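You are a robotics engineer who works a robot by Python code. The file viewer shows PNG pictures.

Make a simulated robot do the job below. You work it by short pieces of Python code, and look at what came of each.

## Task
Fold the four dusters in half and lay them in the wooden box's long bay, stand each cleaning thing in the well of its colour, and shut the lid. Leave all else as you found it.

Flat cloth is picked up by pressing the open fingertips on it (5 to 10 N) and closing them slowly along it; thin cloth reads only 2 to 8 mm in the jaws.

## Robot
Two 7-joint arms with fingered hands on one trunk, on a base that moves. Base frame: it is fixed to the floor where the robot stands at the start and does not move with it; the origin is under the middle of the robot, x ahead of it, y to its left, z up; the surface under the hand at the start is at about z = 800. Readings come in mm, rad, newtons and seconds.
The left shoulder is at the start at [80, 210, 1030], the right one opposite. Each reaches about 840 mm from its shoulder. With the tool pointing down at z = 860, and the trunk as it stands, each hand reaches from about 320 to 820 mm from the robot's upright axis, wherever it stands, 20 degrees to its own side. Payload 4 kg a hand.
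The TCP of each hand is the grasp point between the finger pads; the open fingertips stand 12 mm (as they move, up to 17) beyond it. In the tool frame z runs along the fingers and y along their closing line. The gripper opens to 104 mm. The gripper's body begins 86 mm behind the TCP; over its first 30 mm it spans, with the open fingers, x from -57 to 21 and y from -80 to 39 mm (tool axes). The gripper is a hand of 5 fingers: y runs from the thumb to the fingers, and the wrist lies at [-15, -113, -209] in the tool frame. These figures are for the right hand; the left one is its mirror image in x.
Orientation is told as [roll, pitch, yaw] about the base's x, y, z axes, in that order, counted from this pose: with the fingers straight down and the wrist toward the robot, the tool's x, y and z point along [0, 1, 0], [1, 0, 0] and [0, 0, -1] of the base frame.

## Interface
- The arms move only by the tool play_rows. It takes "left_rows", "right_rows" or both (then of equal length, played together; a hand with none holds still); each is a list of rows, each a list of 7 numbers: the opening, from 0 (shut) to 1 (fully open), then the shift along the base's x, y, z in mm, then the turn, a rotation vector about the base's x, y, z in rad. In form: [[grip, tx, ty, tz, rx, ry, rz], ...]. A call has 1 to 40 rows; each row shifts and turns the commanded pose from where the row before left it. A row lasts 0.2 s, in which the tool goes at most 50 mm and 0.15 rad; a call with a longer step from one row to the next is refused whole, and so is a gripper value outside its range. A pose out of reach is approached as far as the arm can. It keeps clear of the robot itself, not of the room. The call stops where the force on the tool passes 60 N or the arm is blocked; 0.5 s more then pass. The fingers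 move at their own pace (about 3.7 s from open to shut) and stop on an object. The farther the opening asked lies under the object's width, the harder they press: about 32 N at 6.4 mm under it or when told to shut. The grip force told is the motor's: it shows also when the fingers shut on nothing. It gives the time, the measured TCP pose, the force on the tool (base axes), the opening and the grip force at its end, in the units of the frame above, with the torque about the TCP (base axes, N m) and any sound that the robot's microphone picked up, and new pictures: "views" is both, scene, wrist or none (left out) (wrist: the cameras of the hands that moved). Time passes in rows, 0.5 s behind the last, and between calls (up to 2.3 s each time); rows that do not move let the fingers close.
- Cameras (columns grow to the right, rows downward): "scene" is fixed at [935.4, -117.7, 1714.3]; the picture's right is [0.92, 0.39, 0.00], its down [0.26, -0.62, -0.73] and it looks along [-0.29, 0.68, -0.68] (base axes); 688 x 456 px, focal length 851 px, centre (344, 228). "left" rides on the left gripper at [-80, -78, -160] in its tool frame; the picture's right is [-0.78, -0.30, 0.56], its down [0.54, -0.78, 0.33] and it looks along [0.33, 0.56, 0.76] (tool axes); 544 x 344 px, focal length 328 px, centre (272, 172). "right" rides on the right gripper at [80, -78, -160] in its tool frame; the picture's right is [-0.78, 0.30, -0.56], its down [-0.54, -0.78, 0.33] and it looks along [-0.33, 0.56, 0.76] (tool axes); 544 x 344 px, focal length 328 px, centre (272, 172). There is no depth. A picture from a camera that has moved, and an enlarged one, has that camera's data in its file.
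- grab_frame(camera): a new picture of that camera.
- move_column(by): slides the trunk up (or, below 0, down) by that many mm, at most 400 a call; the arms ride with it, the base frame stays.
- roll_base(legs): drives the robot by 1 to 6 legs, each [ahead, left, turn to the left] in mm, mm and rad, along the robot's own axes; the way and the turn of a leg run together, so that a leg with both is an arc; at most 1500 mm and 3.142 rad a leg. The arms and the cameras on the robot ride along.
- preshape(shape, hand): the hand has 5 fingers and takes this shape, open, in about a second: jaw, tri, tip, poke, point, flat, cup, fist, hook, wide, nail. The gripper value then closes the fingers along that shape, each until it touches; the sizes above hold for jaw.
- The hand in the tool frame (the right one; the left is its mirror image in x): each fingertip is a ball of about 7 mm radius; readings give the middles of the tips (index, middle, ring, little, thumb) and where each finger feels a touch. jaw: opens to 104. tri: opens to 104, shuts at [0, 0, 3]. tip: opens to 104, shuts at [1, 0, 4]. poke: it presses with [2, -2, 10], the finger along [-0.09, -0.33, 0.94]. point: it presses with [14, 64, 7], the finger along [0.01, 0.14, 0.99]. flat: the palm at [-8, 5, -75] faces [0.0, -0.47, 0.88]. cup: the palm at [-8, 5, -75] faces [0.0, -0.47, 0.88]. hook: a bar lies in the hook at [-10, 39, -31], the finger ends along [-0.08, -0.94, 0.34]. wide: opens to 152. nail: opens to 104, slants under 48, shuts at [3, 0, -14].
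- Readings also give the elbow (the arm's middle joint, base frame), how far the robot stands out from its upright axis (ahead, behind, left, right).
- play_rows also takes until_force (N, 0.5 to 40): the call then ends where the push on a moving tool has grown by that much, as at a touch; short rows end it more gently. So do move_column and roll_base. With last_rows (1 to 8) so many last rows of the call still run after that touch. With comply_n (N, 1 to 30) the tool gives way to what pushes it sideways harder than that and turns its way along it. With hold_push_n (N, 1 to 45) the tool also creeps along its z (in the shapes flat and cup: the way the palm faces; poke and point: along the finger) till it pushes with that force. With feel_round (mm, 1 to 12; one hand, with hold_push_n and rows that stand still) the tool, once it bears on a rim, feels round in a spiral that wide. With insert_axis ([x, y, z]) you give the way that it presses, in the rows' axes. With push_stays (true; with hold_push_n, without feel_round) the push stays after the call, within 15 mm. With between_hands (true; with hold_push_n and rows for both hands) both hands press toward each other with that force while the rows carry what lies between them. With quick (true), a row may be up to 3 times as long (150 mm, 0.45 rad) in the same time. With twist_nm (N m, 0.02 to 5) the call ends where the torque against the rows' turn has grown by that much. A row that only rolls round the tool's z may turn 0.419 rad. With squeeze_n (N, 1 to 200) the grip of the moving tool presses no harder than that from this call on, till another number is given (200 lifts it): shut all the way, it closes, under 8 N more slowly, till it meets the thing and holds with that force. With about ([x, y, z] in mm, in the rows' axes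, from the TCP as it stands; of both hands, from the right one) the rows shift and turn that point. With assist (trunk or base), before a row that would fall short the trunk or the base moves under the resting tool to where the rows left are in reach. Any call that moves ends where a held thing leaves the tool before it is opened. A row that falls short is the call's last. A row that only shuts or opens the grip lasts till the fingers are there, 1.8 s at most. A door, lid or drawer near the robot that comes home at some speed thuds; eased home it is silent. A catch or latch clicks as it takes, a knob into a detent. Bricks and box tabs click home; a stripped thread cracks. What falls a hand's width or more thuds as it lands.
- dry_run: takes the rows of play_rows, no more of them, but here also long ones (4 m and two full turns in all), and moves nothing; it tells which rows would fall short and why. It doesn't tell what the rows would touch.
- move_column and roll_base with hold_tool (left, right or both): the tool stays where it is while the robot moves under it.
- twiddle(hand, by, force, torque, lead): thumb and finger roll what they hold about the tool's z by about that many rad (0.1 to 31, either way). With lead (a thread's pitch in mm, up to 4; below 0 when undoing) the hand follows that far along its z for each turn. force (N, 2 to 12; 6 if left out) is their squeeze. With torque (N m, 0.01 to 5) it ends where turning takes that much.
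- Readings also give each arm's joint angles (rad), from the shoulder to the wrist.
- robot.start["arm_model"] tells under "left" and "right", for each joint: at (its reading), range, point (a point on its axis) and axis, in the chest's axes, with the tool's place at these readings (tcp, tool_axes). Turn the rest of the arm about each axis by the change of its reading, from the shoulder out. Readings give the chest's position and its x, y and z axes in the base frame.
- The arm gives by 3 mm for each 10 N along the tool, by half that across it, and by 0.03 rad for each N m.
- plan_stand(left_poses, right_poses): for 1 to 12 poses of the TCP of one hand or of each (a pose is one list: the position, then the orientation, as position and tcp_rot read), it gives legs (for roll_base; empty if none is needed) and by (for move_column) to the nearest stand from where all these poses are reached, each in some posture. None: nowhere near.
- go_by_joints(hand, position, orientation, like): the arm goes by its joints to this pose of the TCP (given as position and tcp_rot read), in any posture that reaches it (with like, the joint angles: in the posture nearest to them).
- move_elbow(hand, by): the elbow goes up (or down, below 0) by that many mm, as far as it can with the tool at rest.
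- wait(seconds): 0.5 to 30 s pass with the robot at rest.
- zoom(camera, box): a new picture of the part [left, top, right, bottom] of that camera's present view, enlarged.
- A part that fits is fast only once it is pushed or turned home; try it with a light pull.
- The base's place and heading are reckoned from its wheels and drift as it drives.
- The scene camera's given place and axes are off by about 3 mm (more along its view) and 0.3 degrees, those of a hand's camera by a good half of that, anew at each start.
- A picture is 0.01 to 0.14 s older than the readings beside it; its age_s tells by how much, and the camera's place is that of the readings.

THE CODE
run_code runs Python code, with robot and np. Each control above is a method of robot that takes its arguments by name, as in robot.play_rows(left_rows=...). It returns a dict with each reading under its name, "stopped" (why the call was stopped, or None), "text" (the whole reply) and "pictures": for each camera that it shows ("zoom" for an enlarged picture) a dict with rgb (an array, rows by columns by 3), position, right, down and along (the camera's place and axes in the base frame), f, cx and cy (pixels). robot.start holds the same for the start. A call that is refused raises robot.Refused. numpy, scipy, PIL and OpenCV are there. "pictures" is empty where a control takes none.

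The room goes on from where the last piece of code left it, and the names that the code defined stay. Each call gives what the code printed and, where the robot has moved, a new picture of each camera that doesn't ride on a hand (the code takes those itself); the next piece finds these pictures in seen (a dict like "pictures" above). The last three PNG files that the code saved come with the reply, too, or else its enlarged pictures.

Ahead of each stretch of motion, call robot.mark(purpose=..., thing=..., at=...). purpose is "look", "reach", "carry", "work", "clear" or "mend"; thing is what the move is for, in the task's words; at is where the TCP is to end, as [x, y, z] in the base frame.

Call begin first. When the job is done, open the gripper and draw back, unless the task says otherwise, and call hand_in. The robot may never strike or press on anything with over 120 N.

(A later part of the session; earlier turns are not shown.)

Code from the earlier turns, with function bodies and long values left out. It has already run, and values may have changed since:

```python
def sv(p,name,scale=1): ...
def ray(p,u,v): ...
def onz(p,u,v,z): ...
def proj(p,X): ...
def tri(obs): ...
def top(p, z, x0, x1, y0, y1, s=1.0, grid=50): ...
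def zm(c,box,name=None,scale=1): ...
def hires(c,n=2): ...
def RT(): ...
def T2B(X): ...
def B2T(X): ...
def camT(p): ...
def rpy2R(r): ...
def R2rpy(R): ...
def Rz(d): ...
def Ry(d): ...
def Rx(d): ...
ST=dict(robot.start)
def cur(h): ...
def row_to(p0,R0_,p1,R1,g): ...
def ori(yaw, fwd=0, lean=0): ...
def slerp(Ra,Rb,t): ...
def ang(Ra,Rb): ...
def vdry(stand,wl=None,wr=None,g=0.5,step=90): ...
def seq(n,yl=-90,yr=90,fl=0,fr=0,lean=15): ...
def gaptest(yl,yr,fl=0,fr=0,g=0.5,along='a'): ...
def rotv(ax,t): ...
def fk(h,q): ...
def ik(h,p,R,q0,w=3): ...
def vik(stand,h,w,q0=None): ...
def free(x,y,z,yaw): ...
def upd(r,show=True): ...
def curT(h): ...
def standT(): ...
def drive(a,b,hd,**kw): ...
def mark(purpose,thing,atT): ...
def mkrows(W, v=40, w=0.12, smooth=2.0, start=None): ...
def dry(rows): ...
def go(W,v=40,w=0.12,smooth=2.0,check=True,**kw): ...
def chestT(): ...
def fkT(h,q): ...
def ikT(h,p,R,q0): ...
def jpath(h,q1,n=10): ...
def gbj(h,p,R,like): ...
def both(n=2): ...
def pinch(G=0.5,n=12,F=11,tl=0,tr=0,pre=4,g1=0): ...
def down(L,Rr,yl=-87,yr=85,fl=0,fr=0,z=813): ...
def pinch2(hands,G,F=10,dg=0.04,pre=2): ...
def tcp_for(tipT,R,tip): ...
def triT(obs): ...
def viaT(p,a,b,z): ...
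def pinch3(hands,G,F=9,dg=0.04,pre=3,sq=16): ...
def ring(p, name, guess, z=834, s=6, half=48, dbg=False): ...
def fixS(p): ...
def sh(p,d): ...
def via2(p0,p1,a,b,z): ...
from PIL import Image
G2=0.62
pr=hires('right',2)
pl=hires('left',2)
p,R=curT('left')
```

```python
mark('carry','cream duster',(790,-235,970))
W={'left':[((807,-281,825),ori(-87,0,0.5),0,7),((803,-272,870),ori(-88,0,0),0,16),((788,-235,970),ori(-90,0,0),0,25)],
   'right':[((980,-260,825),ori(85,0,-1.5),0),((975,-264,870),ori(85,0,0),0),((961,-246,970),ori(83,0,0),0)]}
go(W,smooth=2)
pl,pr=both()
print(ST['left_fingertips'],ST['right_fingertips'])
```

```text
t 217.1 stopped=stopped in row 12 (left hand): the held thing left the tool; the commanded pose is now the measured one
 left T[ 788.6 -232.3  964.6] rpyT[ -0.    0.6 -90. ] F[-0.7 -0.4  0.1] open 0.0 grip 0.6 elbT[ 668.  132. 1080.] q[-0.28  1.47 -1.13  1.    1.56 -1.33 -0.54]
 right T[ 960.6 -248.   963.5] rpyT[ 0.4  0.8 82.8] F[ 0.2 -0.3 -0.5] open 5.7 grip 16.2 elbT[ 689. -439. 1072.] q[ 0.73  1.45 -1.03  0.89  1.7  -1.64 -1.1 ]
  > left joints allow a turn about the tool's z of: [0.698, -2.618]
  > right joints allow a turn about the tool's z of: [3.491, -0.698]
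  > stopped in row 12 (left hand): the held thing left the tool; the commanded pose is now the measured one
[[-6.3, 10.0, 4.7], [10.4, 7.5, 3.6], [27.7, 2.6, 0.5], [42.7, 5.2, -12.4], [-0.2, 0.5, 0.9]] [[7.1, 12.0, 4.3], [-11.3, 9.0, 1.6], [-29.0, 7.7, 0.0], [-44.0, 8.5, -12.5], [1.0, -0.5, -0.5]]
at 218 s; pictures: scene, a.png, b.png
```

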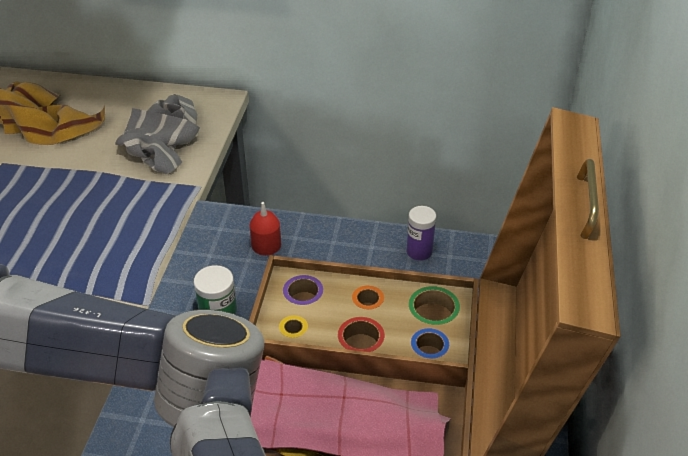

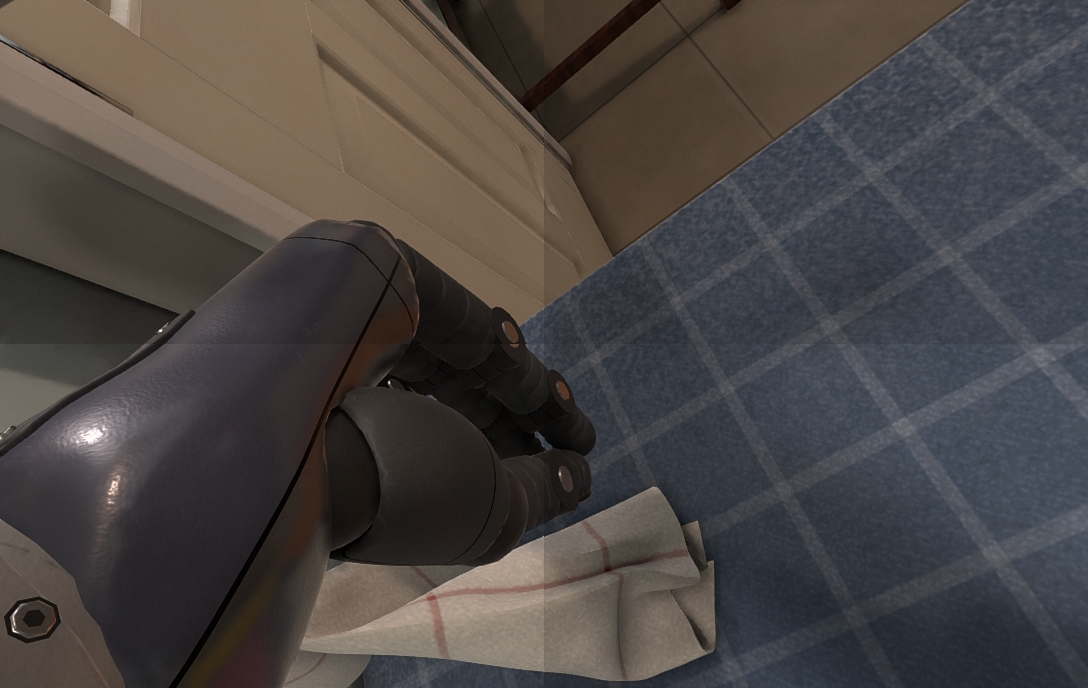

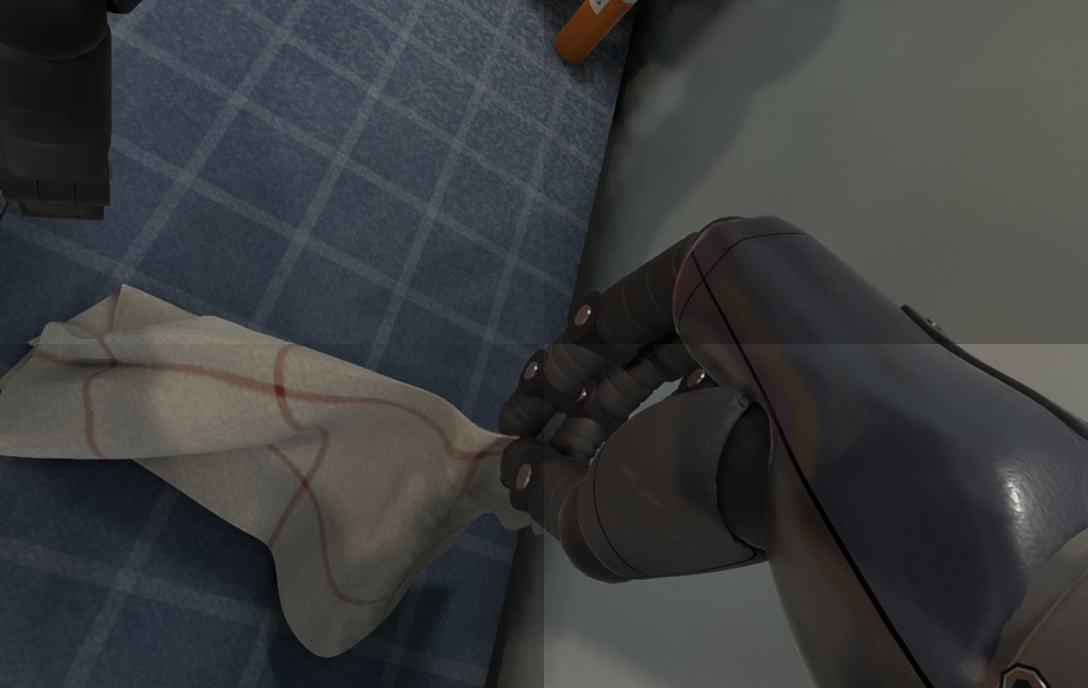

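```python
a=zm('left',[230,220,390,344],'a.png',1.6)
b=zm('right',[0,120,180,260],'b.png',1.6)
print(triT([(pl,610,571),(pr,115,363)]))
print(triT([(pl,432,598),(pr,281,390)]))
print(triT([(pl,687,552),(pr,36,352)]))
print(triT([(pl,714,561),(pr,122,285)]),triT([(pl,715,652),(pr,122,285)]))
print(triT([(pl,654,487),(pr,0,457)]))
im1=top(camT(pl),802,740,1040,-400,-130,2.5,25);im2=top(camT(pr),802,740,1040,-400,-130,2.5,25)
Image.fromarray(np.hstack([im1,im2])).save('c.png')
```

```text
(array([ 841.5, -229.2,  845.5]), array([1.4, 1.4]))
(array([ 893.3, -236.4,  907.8]), array([1.4, 1.4]))
(array([ 813.3, -228. ,  817.6]), array([1.3, 1.3]))
(array([ 813.6, -205.8,  833.2]), array([19.3, 19.3])) (array([ 823.6, -185.3,  809.4]), array([1.9, 1.9]))
(array([ 820.2, -267.2,  804.8]), array([2.1, 2.1]))
at 218 s; pictures: a.png, b.png, c.png
```

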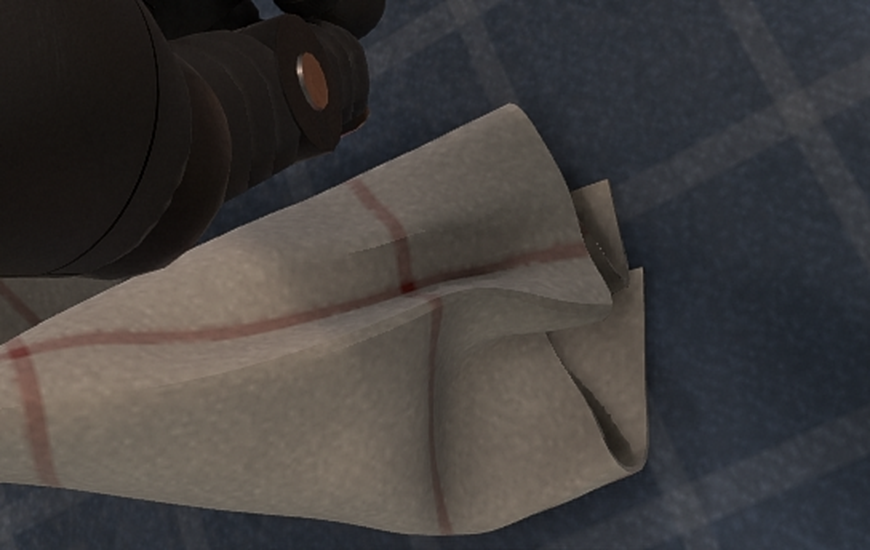

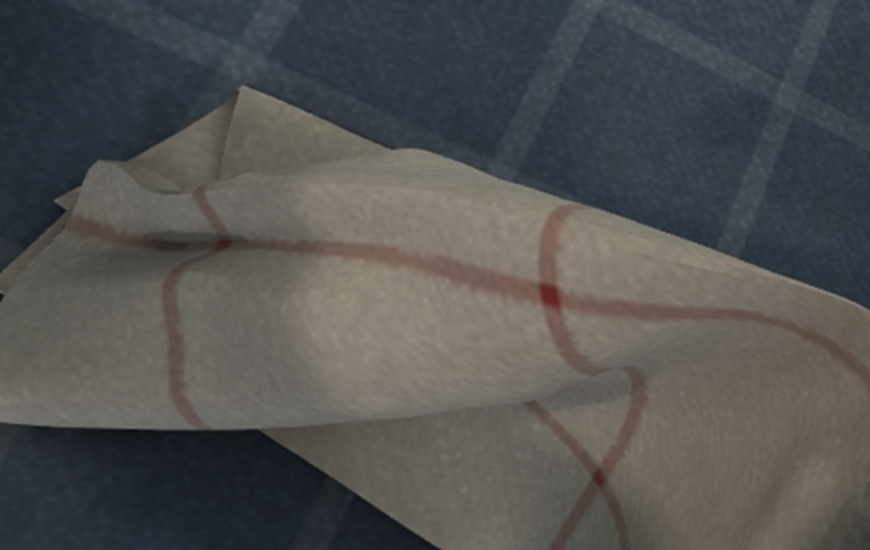

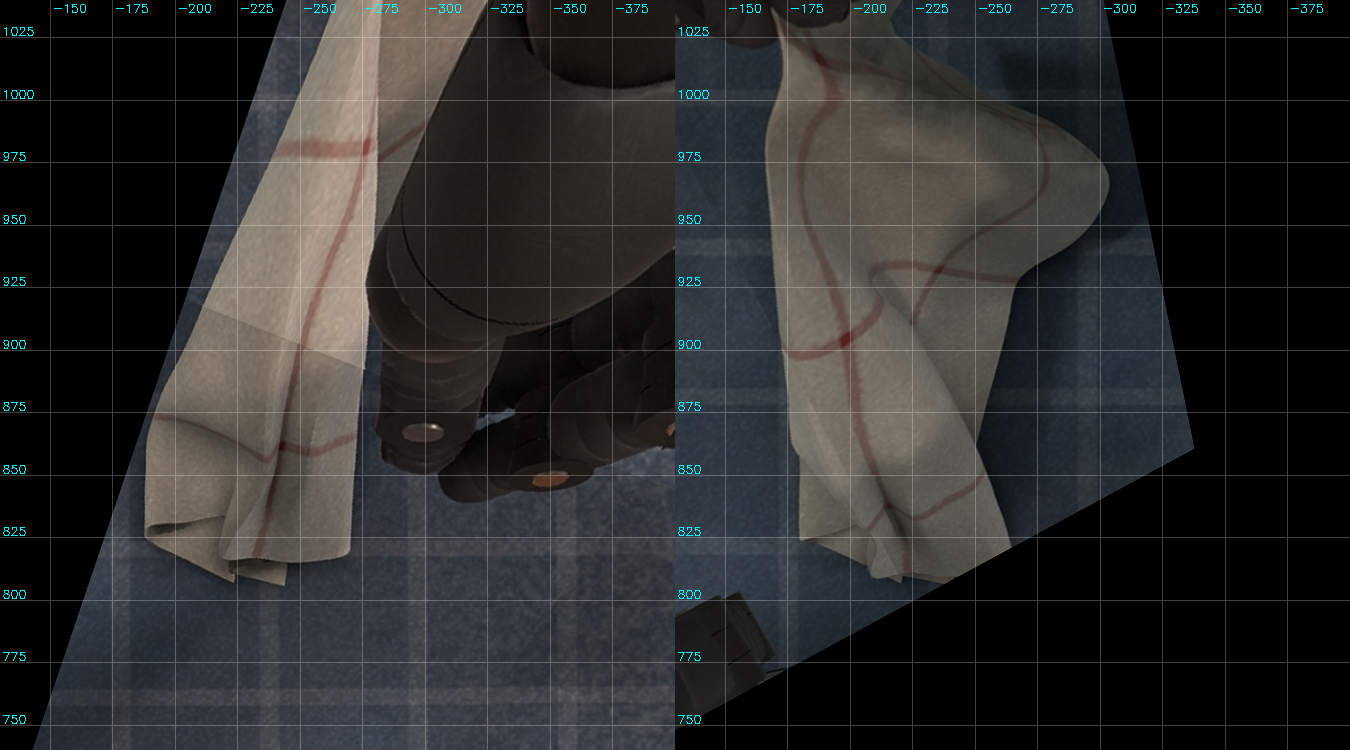

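```python
mark('mend','cream duster',(895,-234,880))
RL=ori(-92,43,0)
W={'left':[((825,-233,950),ori(-91,25,0),0.68,8),((862,-234,908),RL,0.68,12),((895,-234,880),RL,0.68,10)]}
rows=mkrows(W);print(len(rows['left_rows']),dry(rows))
vik((*standT(),90),'left',[(x[0],x[1]) for x in W['left']]+[((855,-229,834),RL)],ST['left_joint angles'])
```

```text
16 every row is in reach
  left [ 825 -233  950] q [-0.23  1.33 -1.12  1.25  1.11 -1.15 -0.56] err 0.0 elb [ 660.  146. 1042.] wr [ 752. -120. 1147.] ext 464
  left [ 862 -234  908] q [-0.24  1.1  -1.07  1.31  0.67 -0.98 -0.67] err 0.0 elb [633. 145. 975.] wr [ 733. -121. 1074.] ext 451
  left [ 895 -234  880] q [-0.3   1.04 -0.96  1.15  0.67 -0.9  -0.83] err 0.0 elb [623. 129. 960.] wr [ 766. -121. 1046.] ext 481
  left [ 855 -229  834] q [-0.28  0.85 -0.96  1.29  0.5  -0.89 -0.79] err 0.0 elb [589. 138. 915.] wr [ 726. -116. 1000.] ext 456
at 218 s; pictures: scene
```

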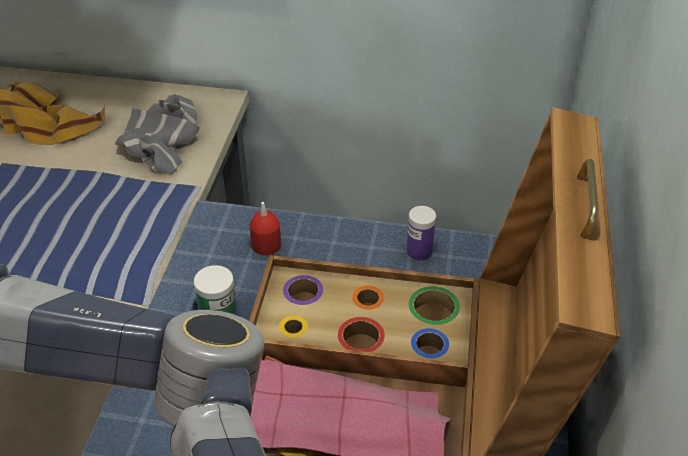

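```python
mark('mend','cream duster',(895,-234,880))
go(W)
pl,pr=both()
print(ST['left_fingertips'],ST['right_fingertips'])
```

```text
t 222.0 stopped=None
 left T[ 894.8 -234.1  879.7] rpyT[ 42.8   1.3 -91.6] F[-1.6 -1.2  0.4] open 68.9 grip 0.0 elbT[ 659.  161. 1034.] q[-0.19  1.29 -1.42  1.17  0.89 -0.72 -0.56]
 right T[ 960.9 -248.   963.4] rpyT[ 0.4  0.8 82.8] F[ 1.3  2.4 -0.2] open 5.7 grip 16.3 elbT[ 689. -439. 1072.] q[ 0.73  1.45 -1.03  0.89  1.7  -1.64 -1.1 ]
  > left joints allow a turn about the tool's z of: [1.396, -2.793]
[[-5.7, 41.5, 4.1], [11.4, 43.1, 3.8], [27.8, 43.2, 0.2], [42.8, 45.0, -13.2], [-1.0, -43.5, 3.2]] [[7.1, 12.0, 4.3], [-11.3, 9.0, 1.6], [-29.0, 7.7, 0.0], [-44.0, 8.5, -12.5], [1.0, -0.5, -0.5]]
at 222 s; pictures: scene, a.png, b.png
```

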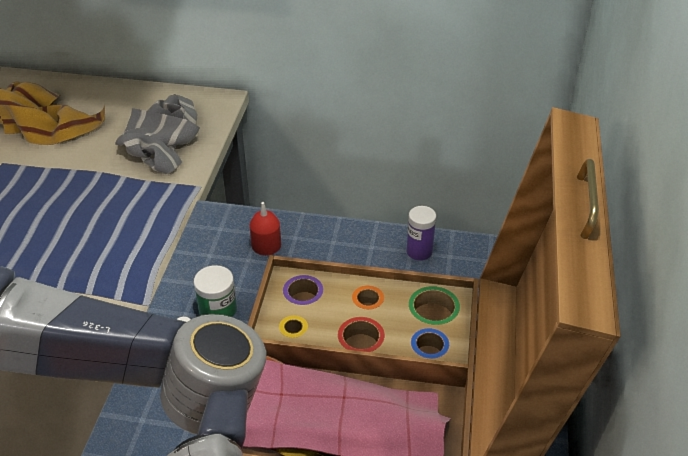

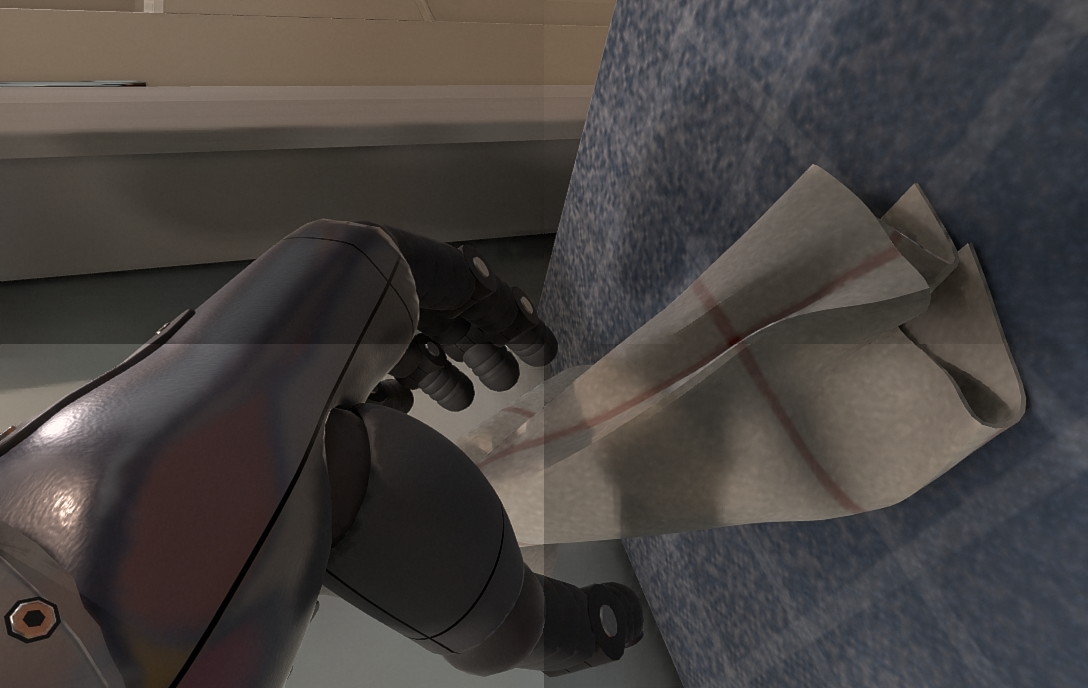

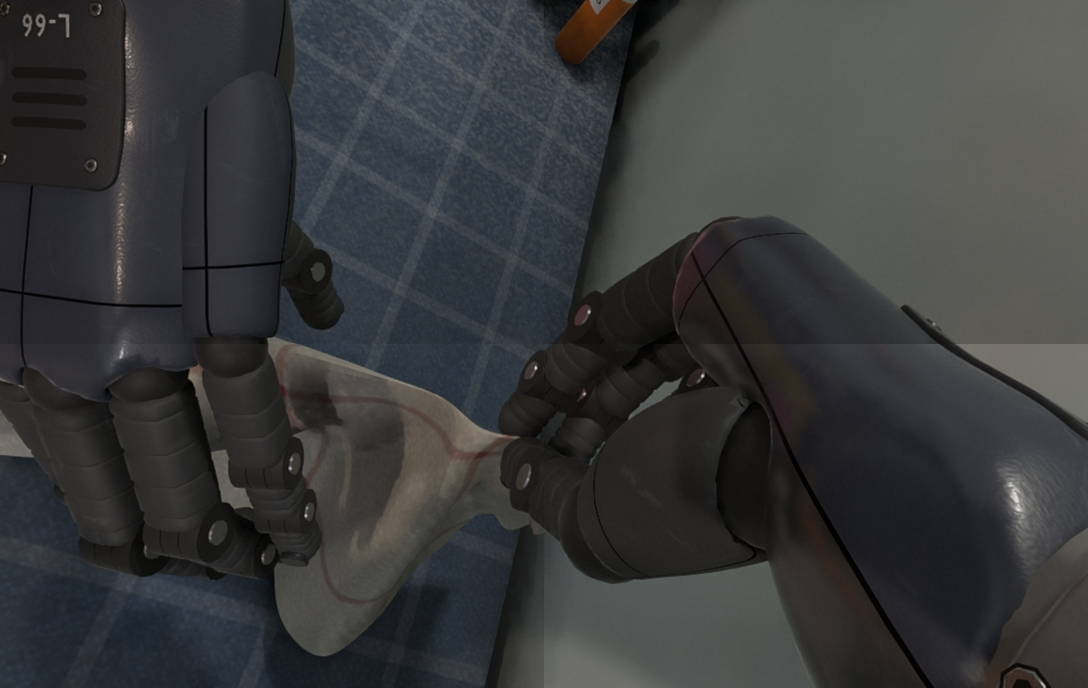

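```python
W={'left':[((892,-232,876),RL,0.12,0.55),((878,-230,860),RL,0.12,6)]}
go(W,smooth=1)
pl,pr=both()
print(ST['left_fingertips'],ST['right_fingertips'])
```

```text
t 226.3 stopped=None
 left T[ 878.4 -230.7  860.6] rpyT[ 43.3   1.5 -91.7] F[-0.8 -1.9  1.7] open 0.0 grip 0.4 elbT[ 654.  169. 1022.] q[-0.16  1.25 -1.46  1.24  0.79 -0.71 -0.47]
 right T[ 960.8 -248.   963.2] rpyT[ 0.4  0.8 82.8] F[ 0.9  2.5 -0.8] open 5.7 grip 16.1 elbT[ 689. -439. 1072.] q[ 0.73  1.45 -1.03  0.89  1.7  -1.64 -1.1 ]
  > left joints allow a turn about the tool's z of: [1.571, -2.793]
[[-5.8, 3.6, 4.4], [10.6, 3.2, 4.6], [27.8, -0.4, 1.0], [41.7, 2.2, -12.1], [-0.4, -10.6, 2.8]] [[7.1, 12.0, 4.3], [-11.3, 9.0, 1.6], [-29.0, 7.7, 0.0], [-44.0, 8.5, -12.5], [1.0, -0.5, -0.5]]
at 226 s; pictures: scene, a.png, b.png
```

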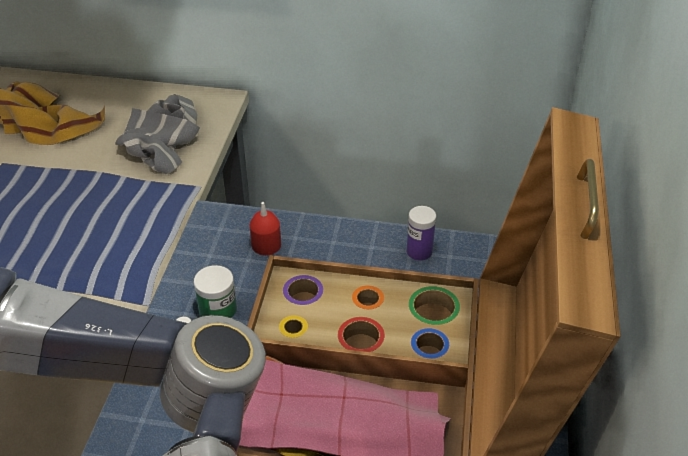

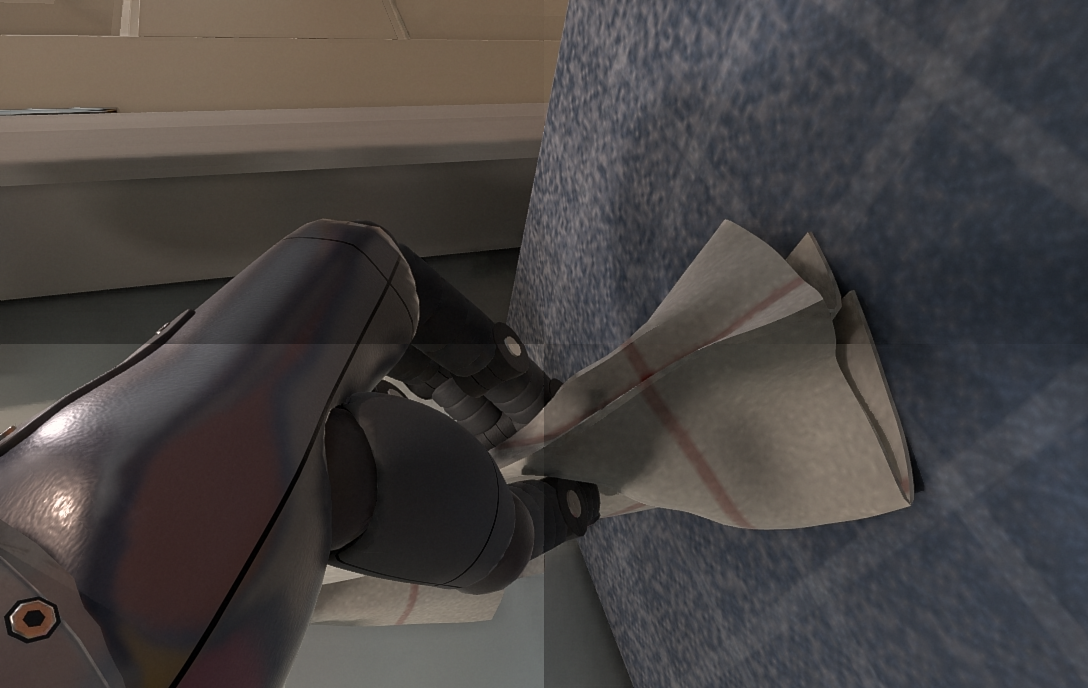

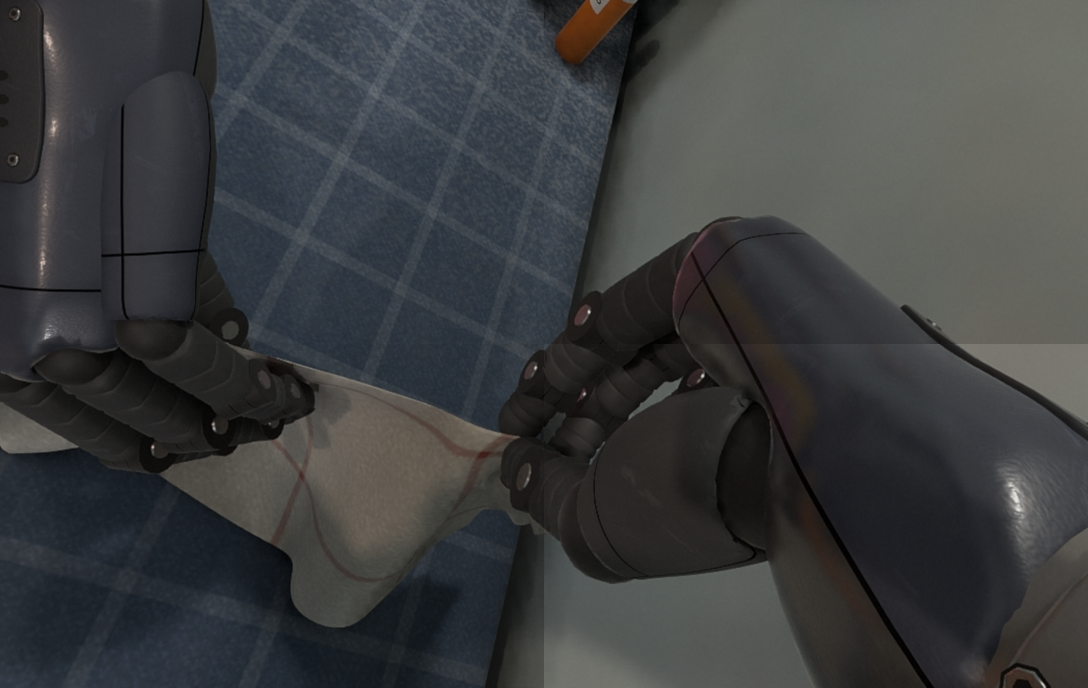

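```python
c=camT(pl);p,R=curT('left')
def onb(c,u,v,b):
    o,d=ray(c,u,v);return o+d*(b-o[1])/d[1]
for u,v in [(646,377),(822,300),(800,283),(520,445)]:
    for b in(-222,-227,-232):
        X=onb(c,u,v,b);print((u,v),X.round(1),(R.T@(X-p)).round(1))
```

```text
(646, 377) [ 826.6 -222.   852.1] [-43.8  -6.9 -29.3]
(646, 377) [ 834.4 -227.   847.1] [-41.4  -2.  -20.3]
(646, 377) [ 842.3 -232.   842.1] [-38.9   2.9 -11.3]
(822, 300) [ 808.  -222.   812.2] [-84.7  -5.3 -13.1]
(822, 300) [ 814.5 -227.   804.5] [-85.   -0.3  -3. ]
(822, 300) [ 821.1 -232.   796.8] [-85.4   4.7   7.1]
(800, 283) [ 800.8 -222.   822.7] [-82.7  -5.3 -25.7]
(800, 283) [ 806.9 -227.   815.7] [-82.9  -0.3 -16.5]
(800, 283) [ 812.9 -232.   808.8] [-83.1   4.6  -7.2]
(520, 445) [ 846.  -222.   879.8] [-10.8  -8.2 -36.2]
(520, 445) [ 855.2 -227.   876.7] [ -6.   -3.4 -27.7]
(520, 445) [ 864.3 -232.   873.6] [ -1.2   1.4 -19.1]
at 226 s; pictures: none, as the robot has not moved
```

```python
mark('mend','cream duster',(847,-229,834))
W={'left':[((847.5,-229,834),RL,0.12,7)]}
rows=mkrows(W,smooth=1)
rows['left_rows']+=[[0,0,0,0,0,0,0]]*2
upd(robot.play_rows(**rows,squeeze_n=14))
pl,pr=both()
print(ST['left_fingertips'],ST['right_fingertips'])
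```

```text
t 228.8 stopped=None
 left T[ 848.1 -228.6  834.6] rpyT[ 42.8   1.4 -91.2] F[ 0.7 -1.3  3.6] open 0.0 grip 14.0 elbT[645. 177. 998.] q[-0.13  1.16 -1.48  1.33  0.64 -0.74 -0.36]
 right T[ 960.5 -247.9  962.5] rpyT[ 0.4  0.8 82.8] F[-2.3  2.7 -3.7] open 5.7 grip 16.0 elbT[ 688. -439. 1071.] q[ 0.73  1.45 -1.03  0.89  1.7  -1.64 -1.1 ]
  > left_mean force: [0.85, -1.11, 3.55]
  > right_mean force: [-2.73, 2.1, -3.55]
  > left joints allow a turn about the tool's z of: [2.094, -3.142]
[[-7.5, 4.2, 4.2], [10.5, 3.9, 3.5], [28.2, 1.1, 0.8], [41.7, 2.2, -12.1], [0.9, -8.6, 3.1]] [[7.1, 12.0, 4.3], [-11.3, 9.0, 1.6], [-29.0, 7.7, 0.0], [-44.0, 8.5, -12.5], [1.0, -0.5, -0.5]]
at 229 s; pictures: scene, a.png, b.png
```

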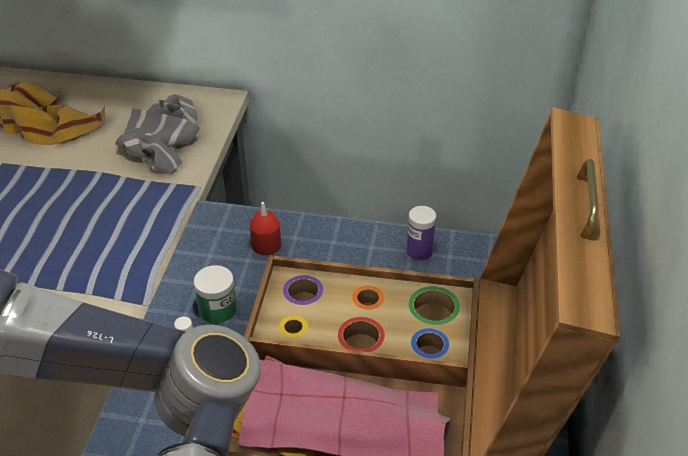

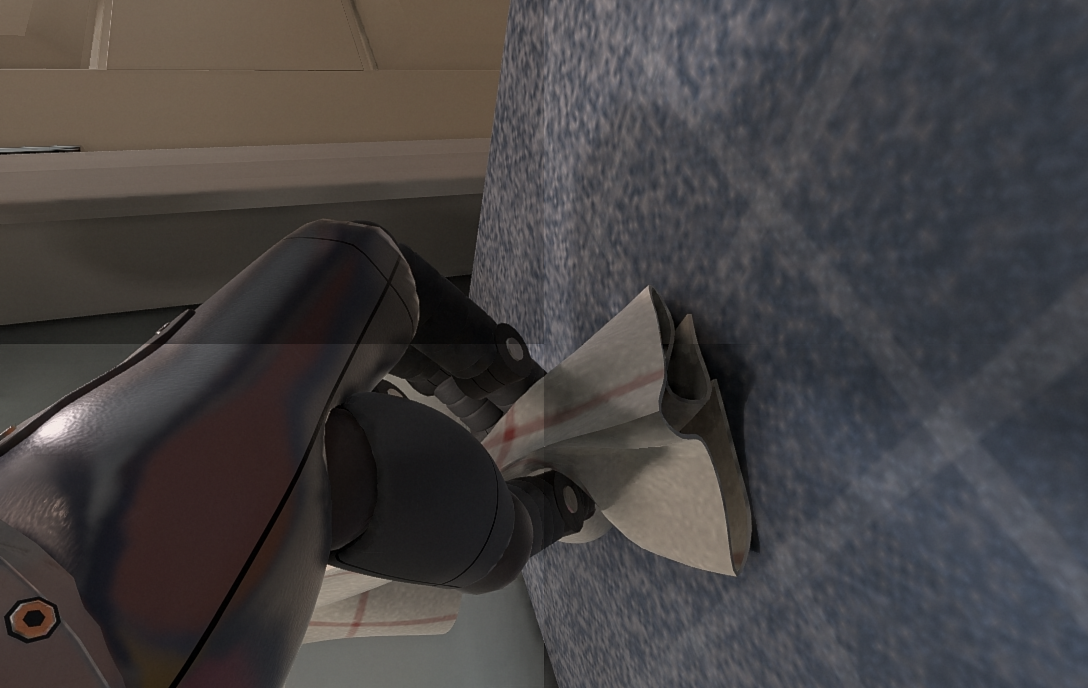

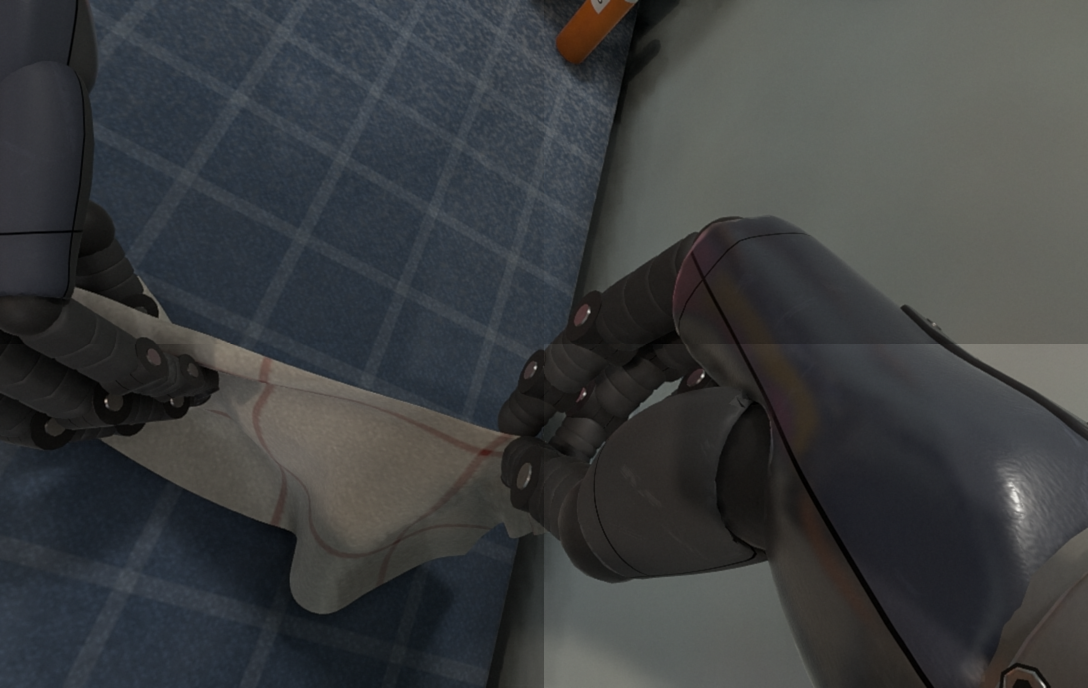

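```python
mark('carry','cream duster',(780,-200,968))
Ls=[];Rs_=[]
for f in(0.33,0.66,1.0):
    Rp=np.array([960.5,-248,963])+f*np.array([-14,35,14])
    th=np.radians(48.3*(1-f)+3*f);D=166.5
    db=19.3*(1-f)+14*f
    dd=np.sqrt(D*D-db*db)
    Lp=Rp+np.array([-dd*np.cos(th),db,-dd*np.sin(th)])
    Ls.append((Lp,ori(-91.5,43*(1-f),0),0,16));Rs_.append((Rp,ori(82.8,0,0),0))
print([x[0].round() for x in Ls])
go({'left':Ls,'right':Rs_},smooth=2)
pl,pr=both()
print(ST['left_fingertips'],ST['right_fingertips'])
```

```text
[array([ 818., -219.,  877.]), array([ 794., -209.,  920.]), array([ 781., -199.,  968.])]
t 231.8 stopped=None
 left T[ 780.5 -198.8  967.8] rpyT[  0.2   0.1 -91.7] F[ 1.1 -0.1 -0.7] open 0.0 grip 14.1 elbT[ 667.  167. 1076.] q[-0.16  1.45 -1.14  1.13  1.6  -1.34 -0.55]
 right T[ 946.2 -212.9  978.5] rpyT[ 0.1  0.2 82.9] F[-1.7  2.2  1.7] open 5.7 grip 16.1 elbT[ 691. -436. 1070.] q[ 0.72  1.44 -1.01  1.01  1.7  -1.62 -0.98]
  > left joints allow a turn about the tool's z of: [1.047, -2.793]
  > right joints allow a turn about the tool's z of: [3.491, -0.698]
[[-7.5, 4.2, 4.2], [10.7, 3.5, 5.3], [27.9, 0.3, 2.1], [41.7, 2.2, -12.1], [-0.3, -7.6, 2.6]] [[7.1, 12.0, 4.3], [-11.3, 9.0, 1.6], [-29.0, 7.7, 0.0], [-44.0, 8.5, -12.5], [1.0, -0.5, -0.5]]
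at 232 s; pictures: scene, a.png, b.png
```

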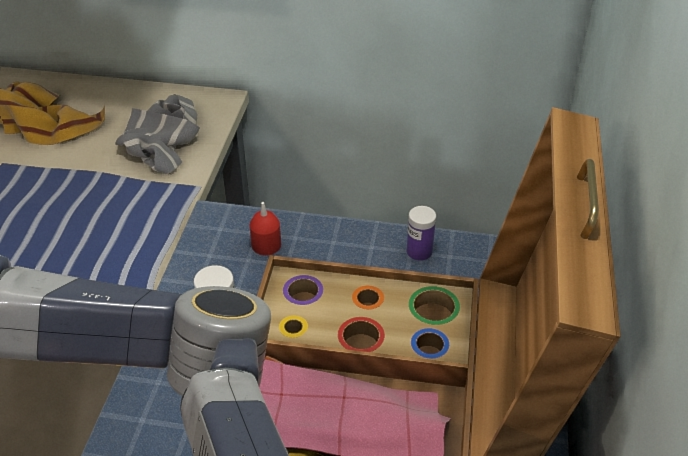

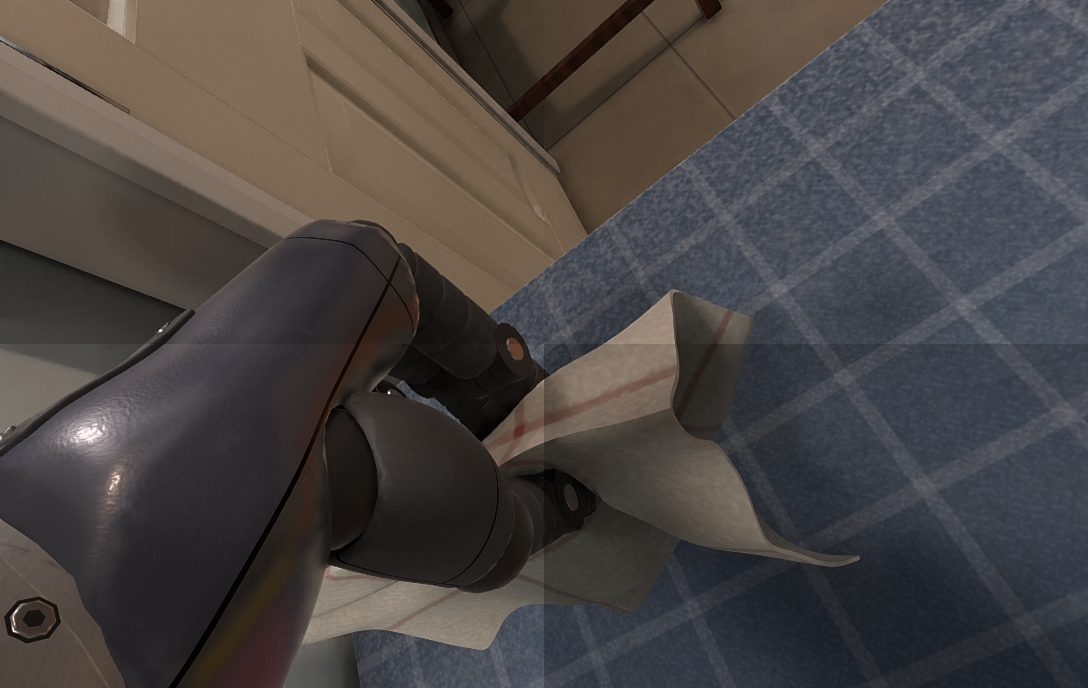

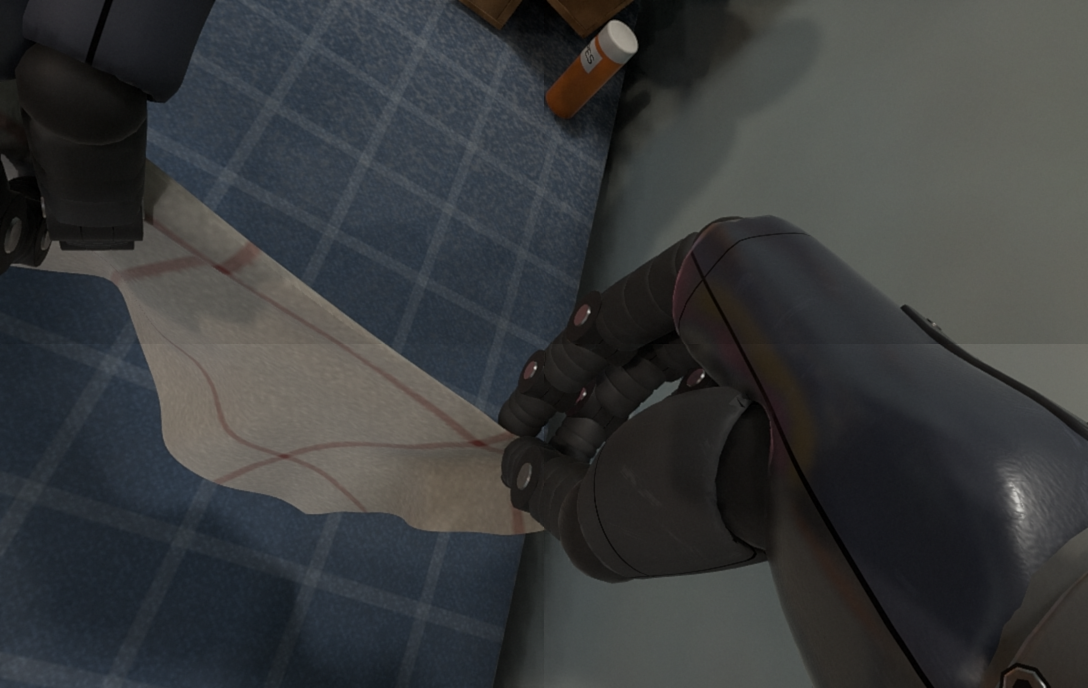

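```python
a=zm('left',[130,120,450,335],'a.png',2)
b=zm('right',[0,60,300,280],'b.png',2)
c=camT(pr)
for u,v in [(230,268),(115,278),(285,456),(215,483),(482,443),(365,510),(165,440),(130,310)]:
    print((u,v),[onz(c,u,v,z).round() for z in(975,940,900,860)])
```

```text
(230, 268) [array([ 851., -194.,  975.]), array([ 850., -176.,  940.]), array([ 848., -156.,  900.]), array([ 847., -135.,  860.])]
(115, 278) [array([ 831., -209.,  975.]), array([ 826., -194.,  940.]), array([ 819., -177.,  900.]), array([ 813., -160.,  860.])]
(285, 456) [array([ 882., -233.,  975.]), array([ 887., -224.,  940.]), array([ 893., -213.,  900.]), array([ 899., -202.,  860.])]
(215, 483) [array([ 870., -245.,  975.]), array([ 873., -237.,  940.]), array([ 876., -229.,  900.]), array([ 879., -221.,  860.])]
(482, 443) [array([ 931., -210.,  975.]), array([ 947., -195.,  940.]), array([ 964., -179.,  900.]), array([ 982., -162.,  860.])]
(365, 510) [array([ 905., -239.,  975.]), array([ 915., -230.,  940.]), array([ 926., -221.,  900.]), array([ 938., -211.,  860.])]
(165, 440) [array([ 857., -239.,  975.]), array([ 857., -231.,  940.]), array([ 856., -221.,  900.]), array([ 856., -212.,  860.])]
(130, 310) [array([ 837., -215.,  975.]), array([ 833., -201.,  940.]), array([ 828., -186.,  900.]), array([ 823., -170.,  860.])]
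at 232 s; pictures: a.png, b.png
```

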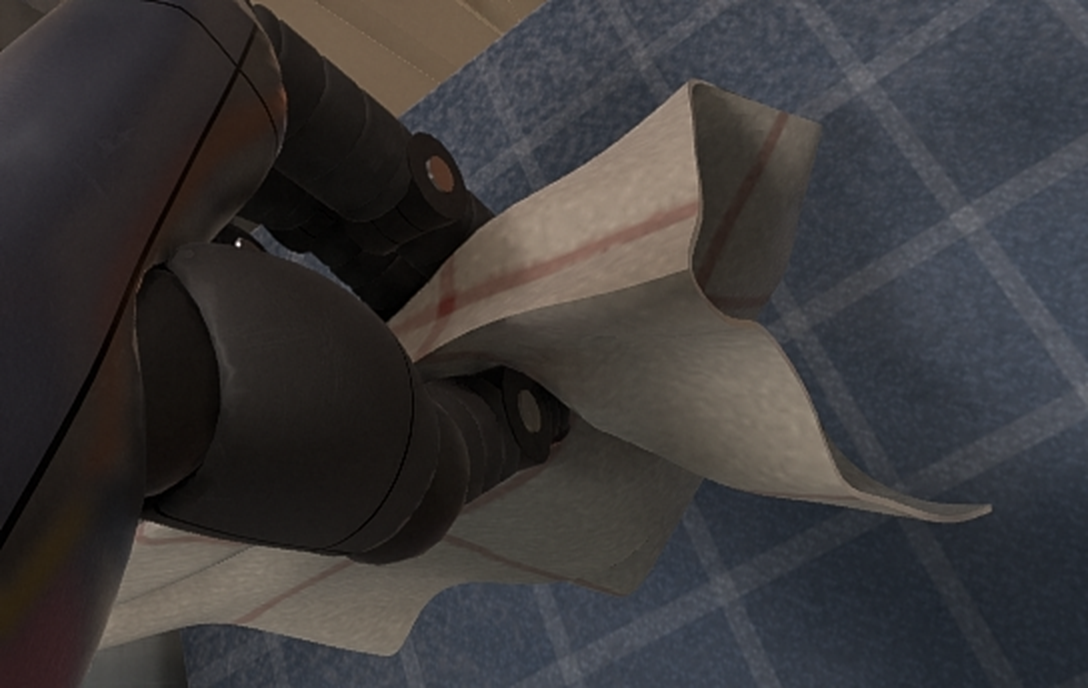

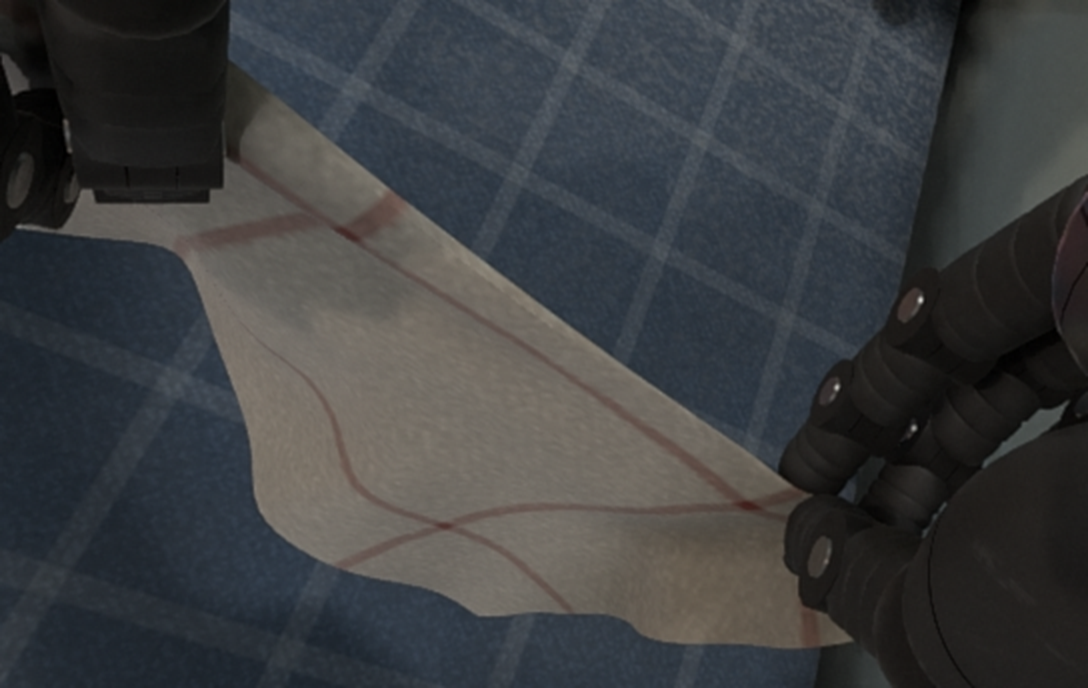

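```python
c=camT(a)
for u,v in [(628,594),(450,540),(245,620),(345,565),(392,655),(990,510),(822,125),(785,112),(765,303),(695,210),(447,307),(692,83),(690,270)]:
    print((u,v),[onz(c,u/2,v/2,z).round() for z in(985,940,900,860)])
print(curT('left')[0],curT('right')[0])
```

```text
(628, 594) [array([ 768., -150.,  985.]), array([ 788., -160.,  940.]), array([ 806., -168.,  900.]), array([ 825., -177.,  860.])]
(450, 540) [array([ 793., -169.,  985.]), array([ 821., -185.,  940.]), array([ 847., -199.,  900.]), array([ 872., -213.,  860.])]
(245, 620) [array([ 838., -176.,  985.]), array([ 881., -193.,  940.]), array([ 918., -209.,  900.]), array([ 956., -225.,  860.])]
(345, 565) [array([ 814., -175.,  985.]), array([ 849., -192.,  940.]), array([ 880., -208.,  900.]), array([ 912., -224.,  860.])]
(392, 655) [array([ 809., -158.,  985.]), array([ 843., -171.,  940.]), array([ 873., -182.,  900.]), array([ 903., -193.,  860.])]
(990, 510) [array([ 720., -139.,  985.]), array([ 725., -145.,  940.]), array([ 730., -151.,  900.]), array([ 734., -157.,  860.])]
(822, 125) [array([ 711., -194.,  985.]), array([ 713., -218.,  940.]), array([ 715., -239.,  900.]), array([ 718., -261.,  860.])]
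(785, 112) [array([ 714., -200.,  985.]), array([ 718., -225.,  940.]), array([ 721., -248.,  900.]), array([ 724., -270.,  860.])]
(765, 303) [array([ 731., -176.,  985.]), array([ 740., -194.,  940.]), array([ 748., -210.,  900.]), array([ 756., -225.,  860.])]
(695, 210) [array([ 733., -194.,  985.]), array([ 743., -218.,  940.]), array([ 751., -239.,  900.]), array([ 760., -260.,  860.])]
(447, 307) [array([ 779., -205.,  985.]), array([ 804., -232.,  940.]), array([ 825., -256.,  900.]), array([ 847., -280.,  860.])]
(692, 83) [array([ 724., -214.,  985.]), array([ 730., -243.,  940.]), array([ 736., -270.,  900.]), array([ 742., -297.,  860.])]
(690, 270) [array([ 738., -186.,  985.]), array([ 750., -207.,  940.]), array([ 760., -226.,  900.]), array([ 769., -245.,  860.])]
[ 780.50029097 -198.75259945  967.8       ] [ 946.23690803 -212.93617324  978.5       ]
at 232 s; pictures: none, as the robot has not moved
```

```python
P=(300,70,22)
aL,aR=700,865
wl=[((aL,262,978),ori(-87,0,0)),((aL,385,978),ori(-87,0,0)),((aL,345,915),ori(-87,0,-5)),((aL,300,865),ori(-87,0,-14)),((aL,245,850),ori(-87,0,-20))]
wr=[((aR,262,988),ori(87,0,0)),((aR,385,988),ori(87,0,0)),((aR,342,922),ori(87,0,-5)),((aR,292,870),ori(87,0,-10)),((aR,235,853),ori(87,0,-14))]
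vik((*P,90),'left',wl,ST['left_joint angles']);vik((*P,90),'right',wr,ST['right_joint angles'])
print(vdry((*P,0),wl,wr,0))
s=standT()
def rel(p,S1,S0): return np.r_[(Rz(S0[2]-S1[2])@np.array([p[0]-S1[0],p[1]-S1[1],0]))[:2]+S0[:2],p[2]]
print(rel((aL,230,978),P,np.array(s)),rel((aR,230,988),P,np.array(s)))
```

```text
left [700 262 978] q [ 0.48  1.48 -1.22  1.43  1.96 -1.52 -0.92] err 0.0 elb [ 474.  534. 1087.] wr [ 709.  376. 1187.] ext 427
  left [700 385 978] q [ 0.67  1.54 -1.27  1.23  2.07 -1.66 -1.24] err 0.0 elb [ 427.  565. 1105.] wr [ 709.  499. 1187.] ext 466
  left [700 345 915] q [ 0.63  1.44 -1.37  1.37  1.92 -1.51 -1.15] err 0.0 elb [ 437.  557. 1079.] wr [ 709.  441. 1133.] ext 439
  left [700 300 865] q [ 0.5   1.4  -1.47  1.47  1.71 -1.41 -0.97] err 0.0 elb [ 467.  536. 1068.] wr [ 709.  360. 1096.] ext 419
  left [700 245 850] q [ 0.33  1.4  -1.51  1.48  1.59 -1.39 -0.77] err 0.0 elb [ 507.  503. 1069.] wr [ 709.  281. 1086.] ext 415
  right [865 262 988] q [ 0.35  1.48 -1.09  1.09  1.53 -1.36 -0.45] err 0.0 elb [ 751. -101. 1082.] wr [ 874.  148. 1197.] ext 492
  right [865 385 988] q [-0.1   1.52 -0.89  0.58  1.29 -1.33 -0.55] err 0.0 elb [ 724.   32. 1093.] wr [ 874.  271. 1197.] ext 563
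  right [865 342 922] q [ 0.14  1.3  -0.99  0.92  1.35 -1.2  -0.53] err 0.0 elb [ 735.  -41. 1030.] wr [ 874.  210. 1120.] ext 520
  right [865 292 870] q [ 0.35  1.11 -1.03  1.12  1.37 -1.11 -0.63] err 0.0 elb [ 718. -102.  978.] wr [ 874.  143. 1056.] ext 488
  right [865 235 853] q [ 0.55  1.   -1.07  1.25  1.43 -1.11 -0.74] err 0.0 elb [ 694. -154.  949.] wr [ 874.   74. 1028.] ext 463
([3, 5, 6, 7, 8], 'every row is in reach')
[753.1845229   -2.37127508 978.        ] [914.90765047 -35.09175813 988.        ]
at 232 s; pictures: scene
```

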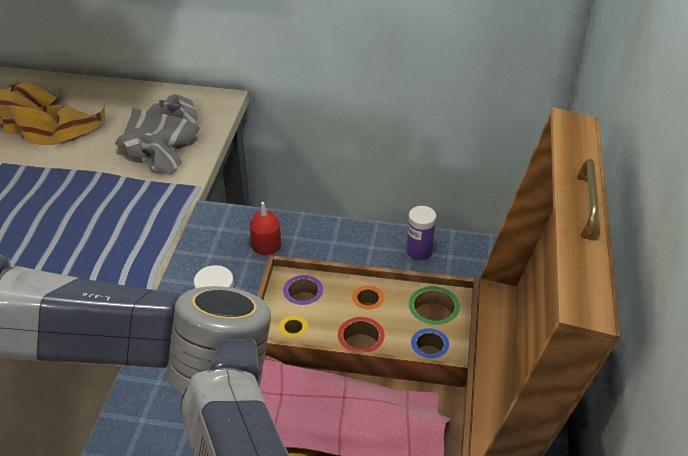

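```python
mark('carry','cream duster',(aL,300,865))
drive(300,70,22)
W={'left':[((aL,120,982),ori(-87,0,0),0,30),((aL,262,982),ori(-87,0,0),0,30),((aL,385,980),ori(-87,0,0),0,25)],
   'right':[((aR,120,992),ori(87,0,0),0),((aR,262,992),ori(87,0,0),0),((aR,385,990),ori(87,0,0),0)]}
go(W,smooth=3)
pl,pr=both()
```

```text
t 233.9 stopped=None
 left T[765.2  45.7 967.6] rpyT[  0.2   0.2 -80.4] F[ 1.8  0.2 -0.6] open 0.0 grip 13.5 elbT[ 582.  382. 1076.] q[-0.16  1.45 -1.14  1.13  1.6  -1.34 -0.55]
 right T[930.5  64.3 978. ] rpyT[ 0.1  0.2 94.2] F[-1.5  2.7  0.9] open 5.7 grip 16.1 elbT[ 724. -204. 1070.] q[ 0.72  1.44 -1.01  1.01  1.7  -1.62 -0.98]
stand [296.5  77.8  21.6] chest [278.3, 141.6, 1119.4]
t 237.7 stopped=None
 left T[699.3 386.8 980.2] rpyT[  0.   -0.3 -87.1] F[ 0.9 -0.   0. ] open 0.0 grip 14.1 elbT[ 441.  558. 1059.] q[ 0.62  1.4  -1.05  1.27  1.88 -1.8  -1.15]
 right T[864.6 387.7 990.3] rpyT[-0.2 -0.1 87. ] F[-3.9  1.6 -0.6] open 5.7 grip 16.0 elbT[ 731.   19. 1114.] q[-0.05  1.58 -1.11  0.62  1.51 -1.27 -0.52]
  > left joints allow a turn about the tool's z of: [1.222, -3.491]
  > right joints allow a turn about the tool's z of: [1.92, -0.349]
at 238 s; pictures: scene, a.png, b.png
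```

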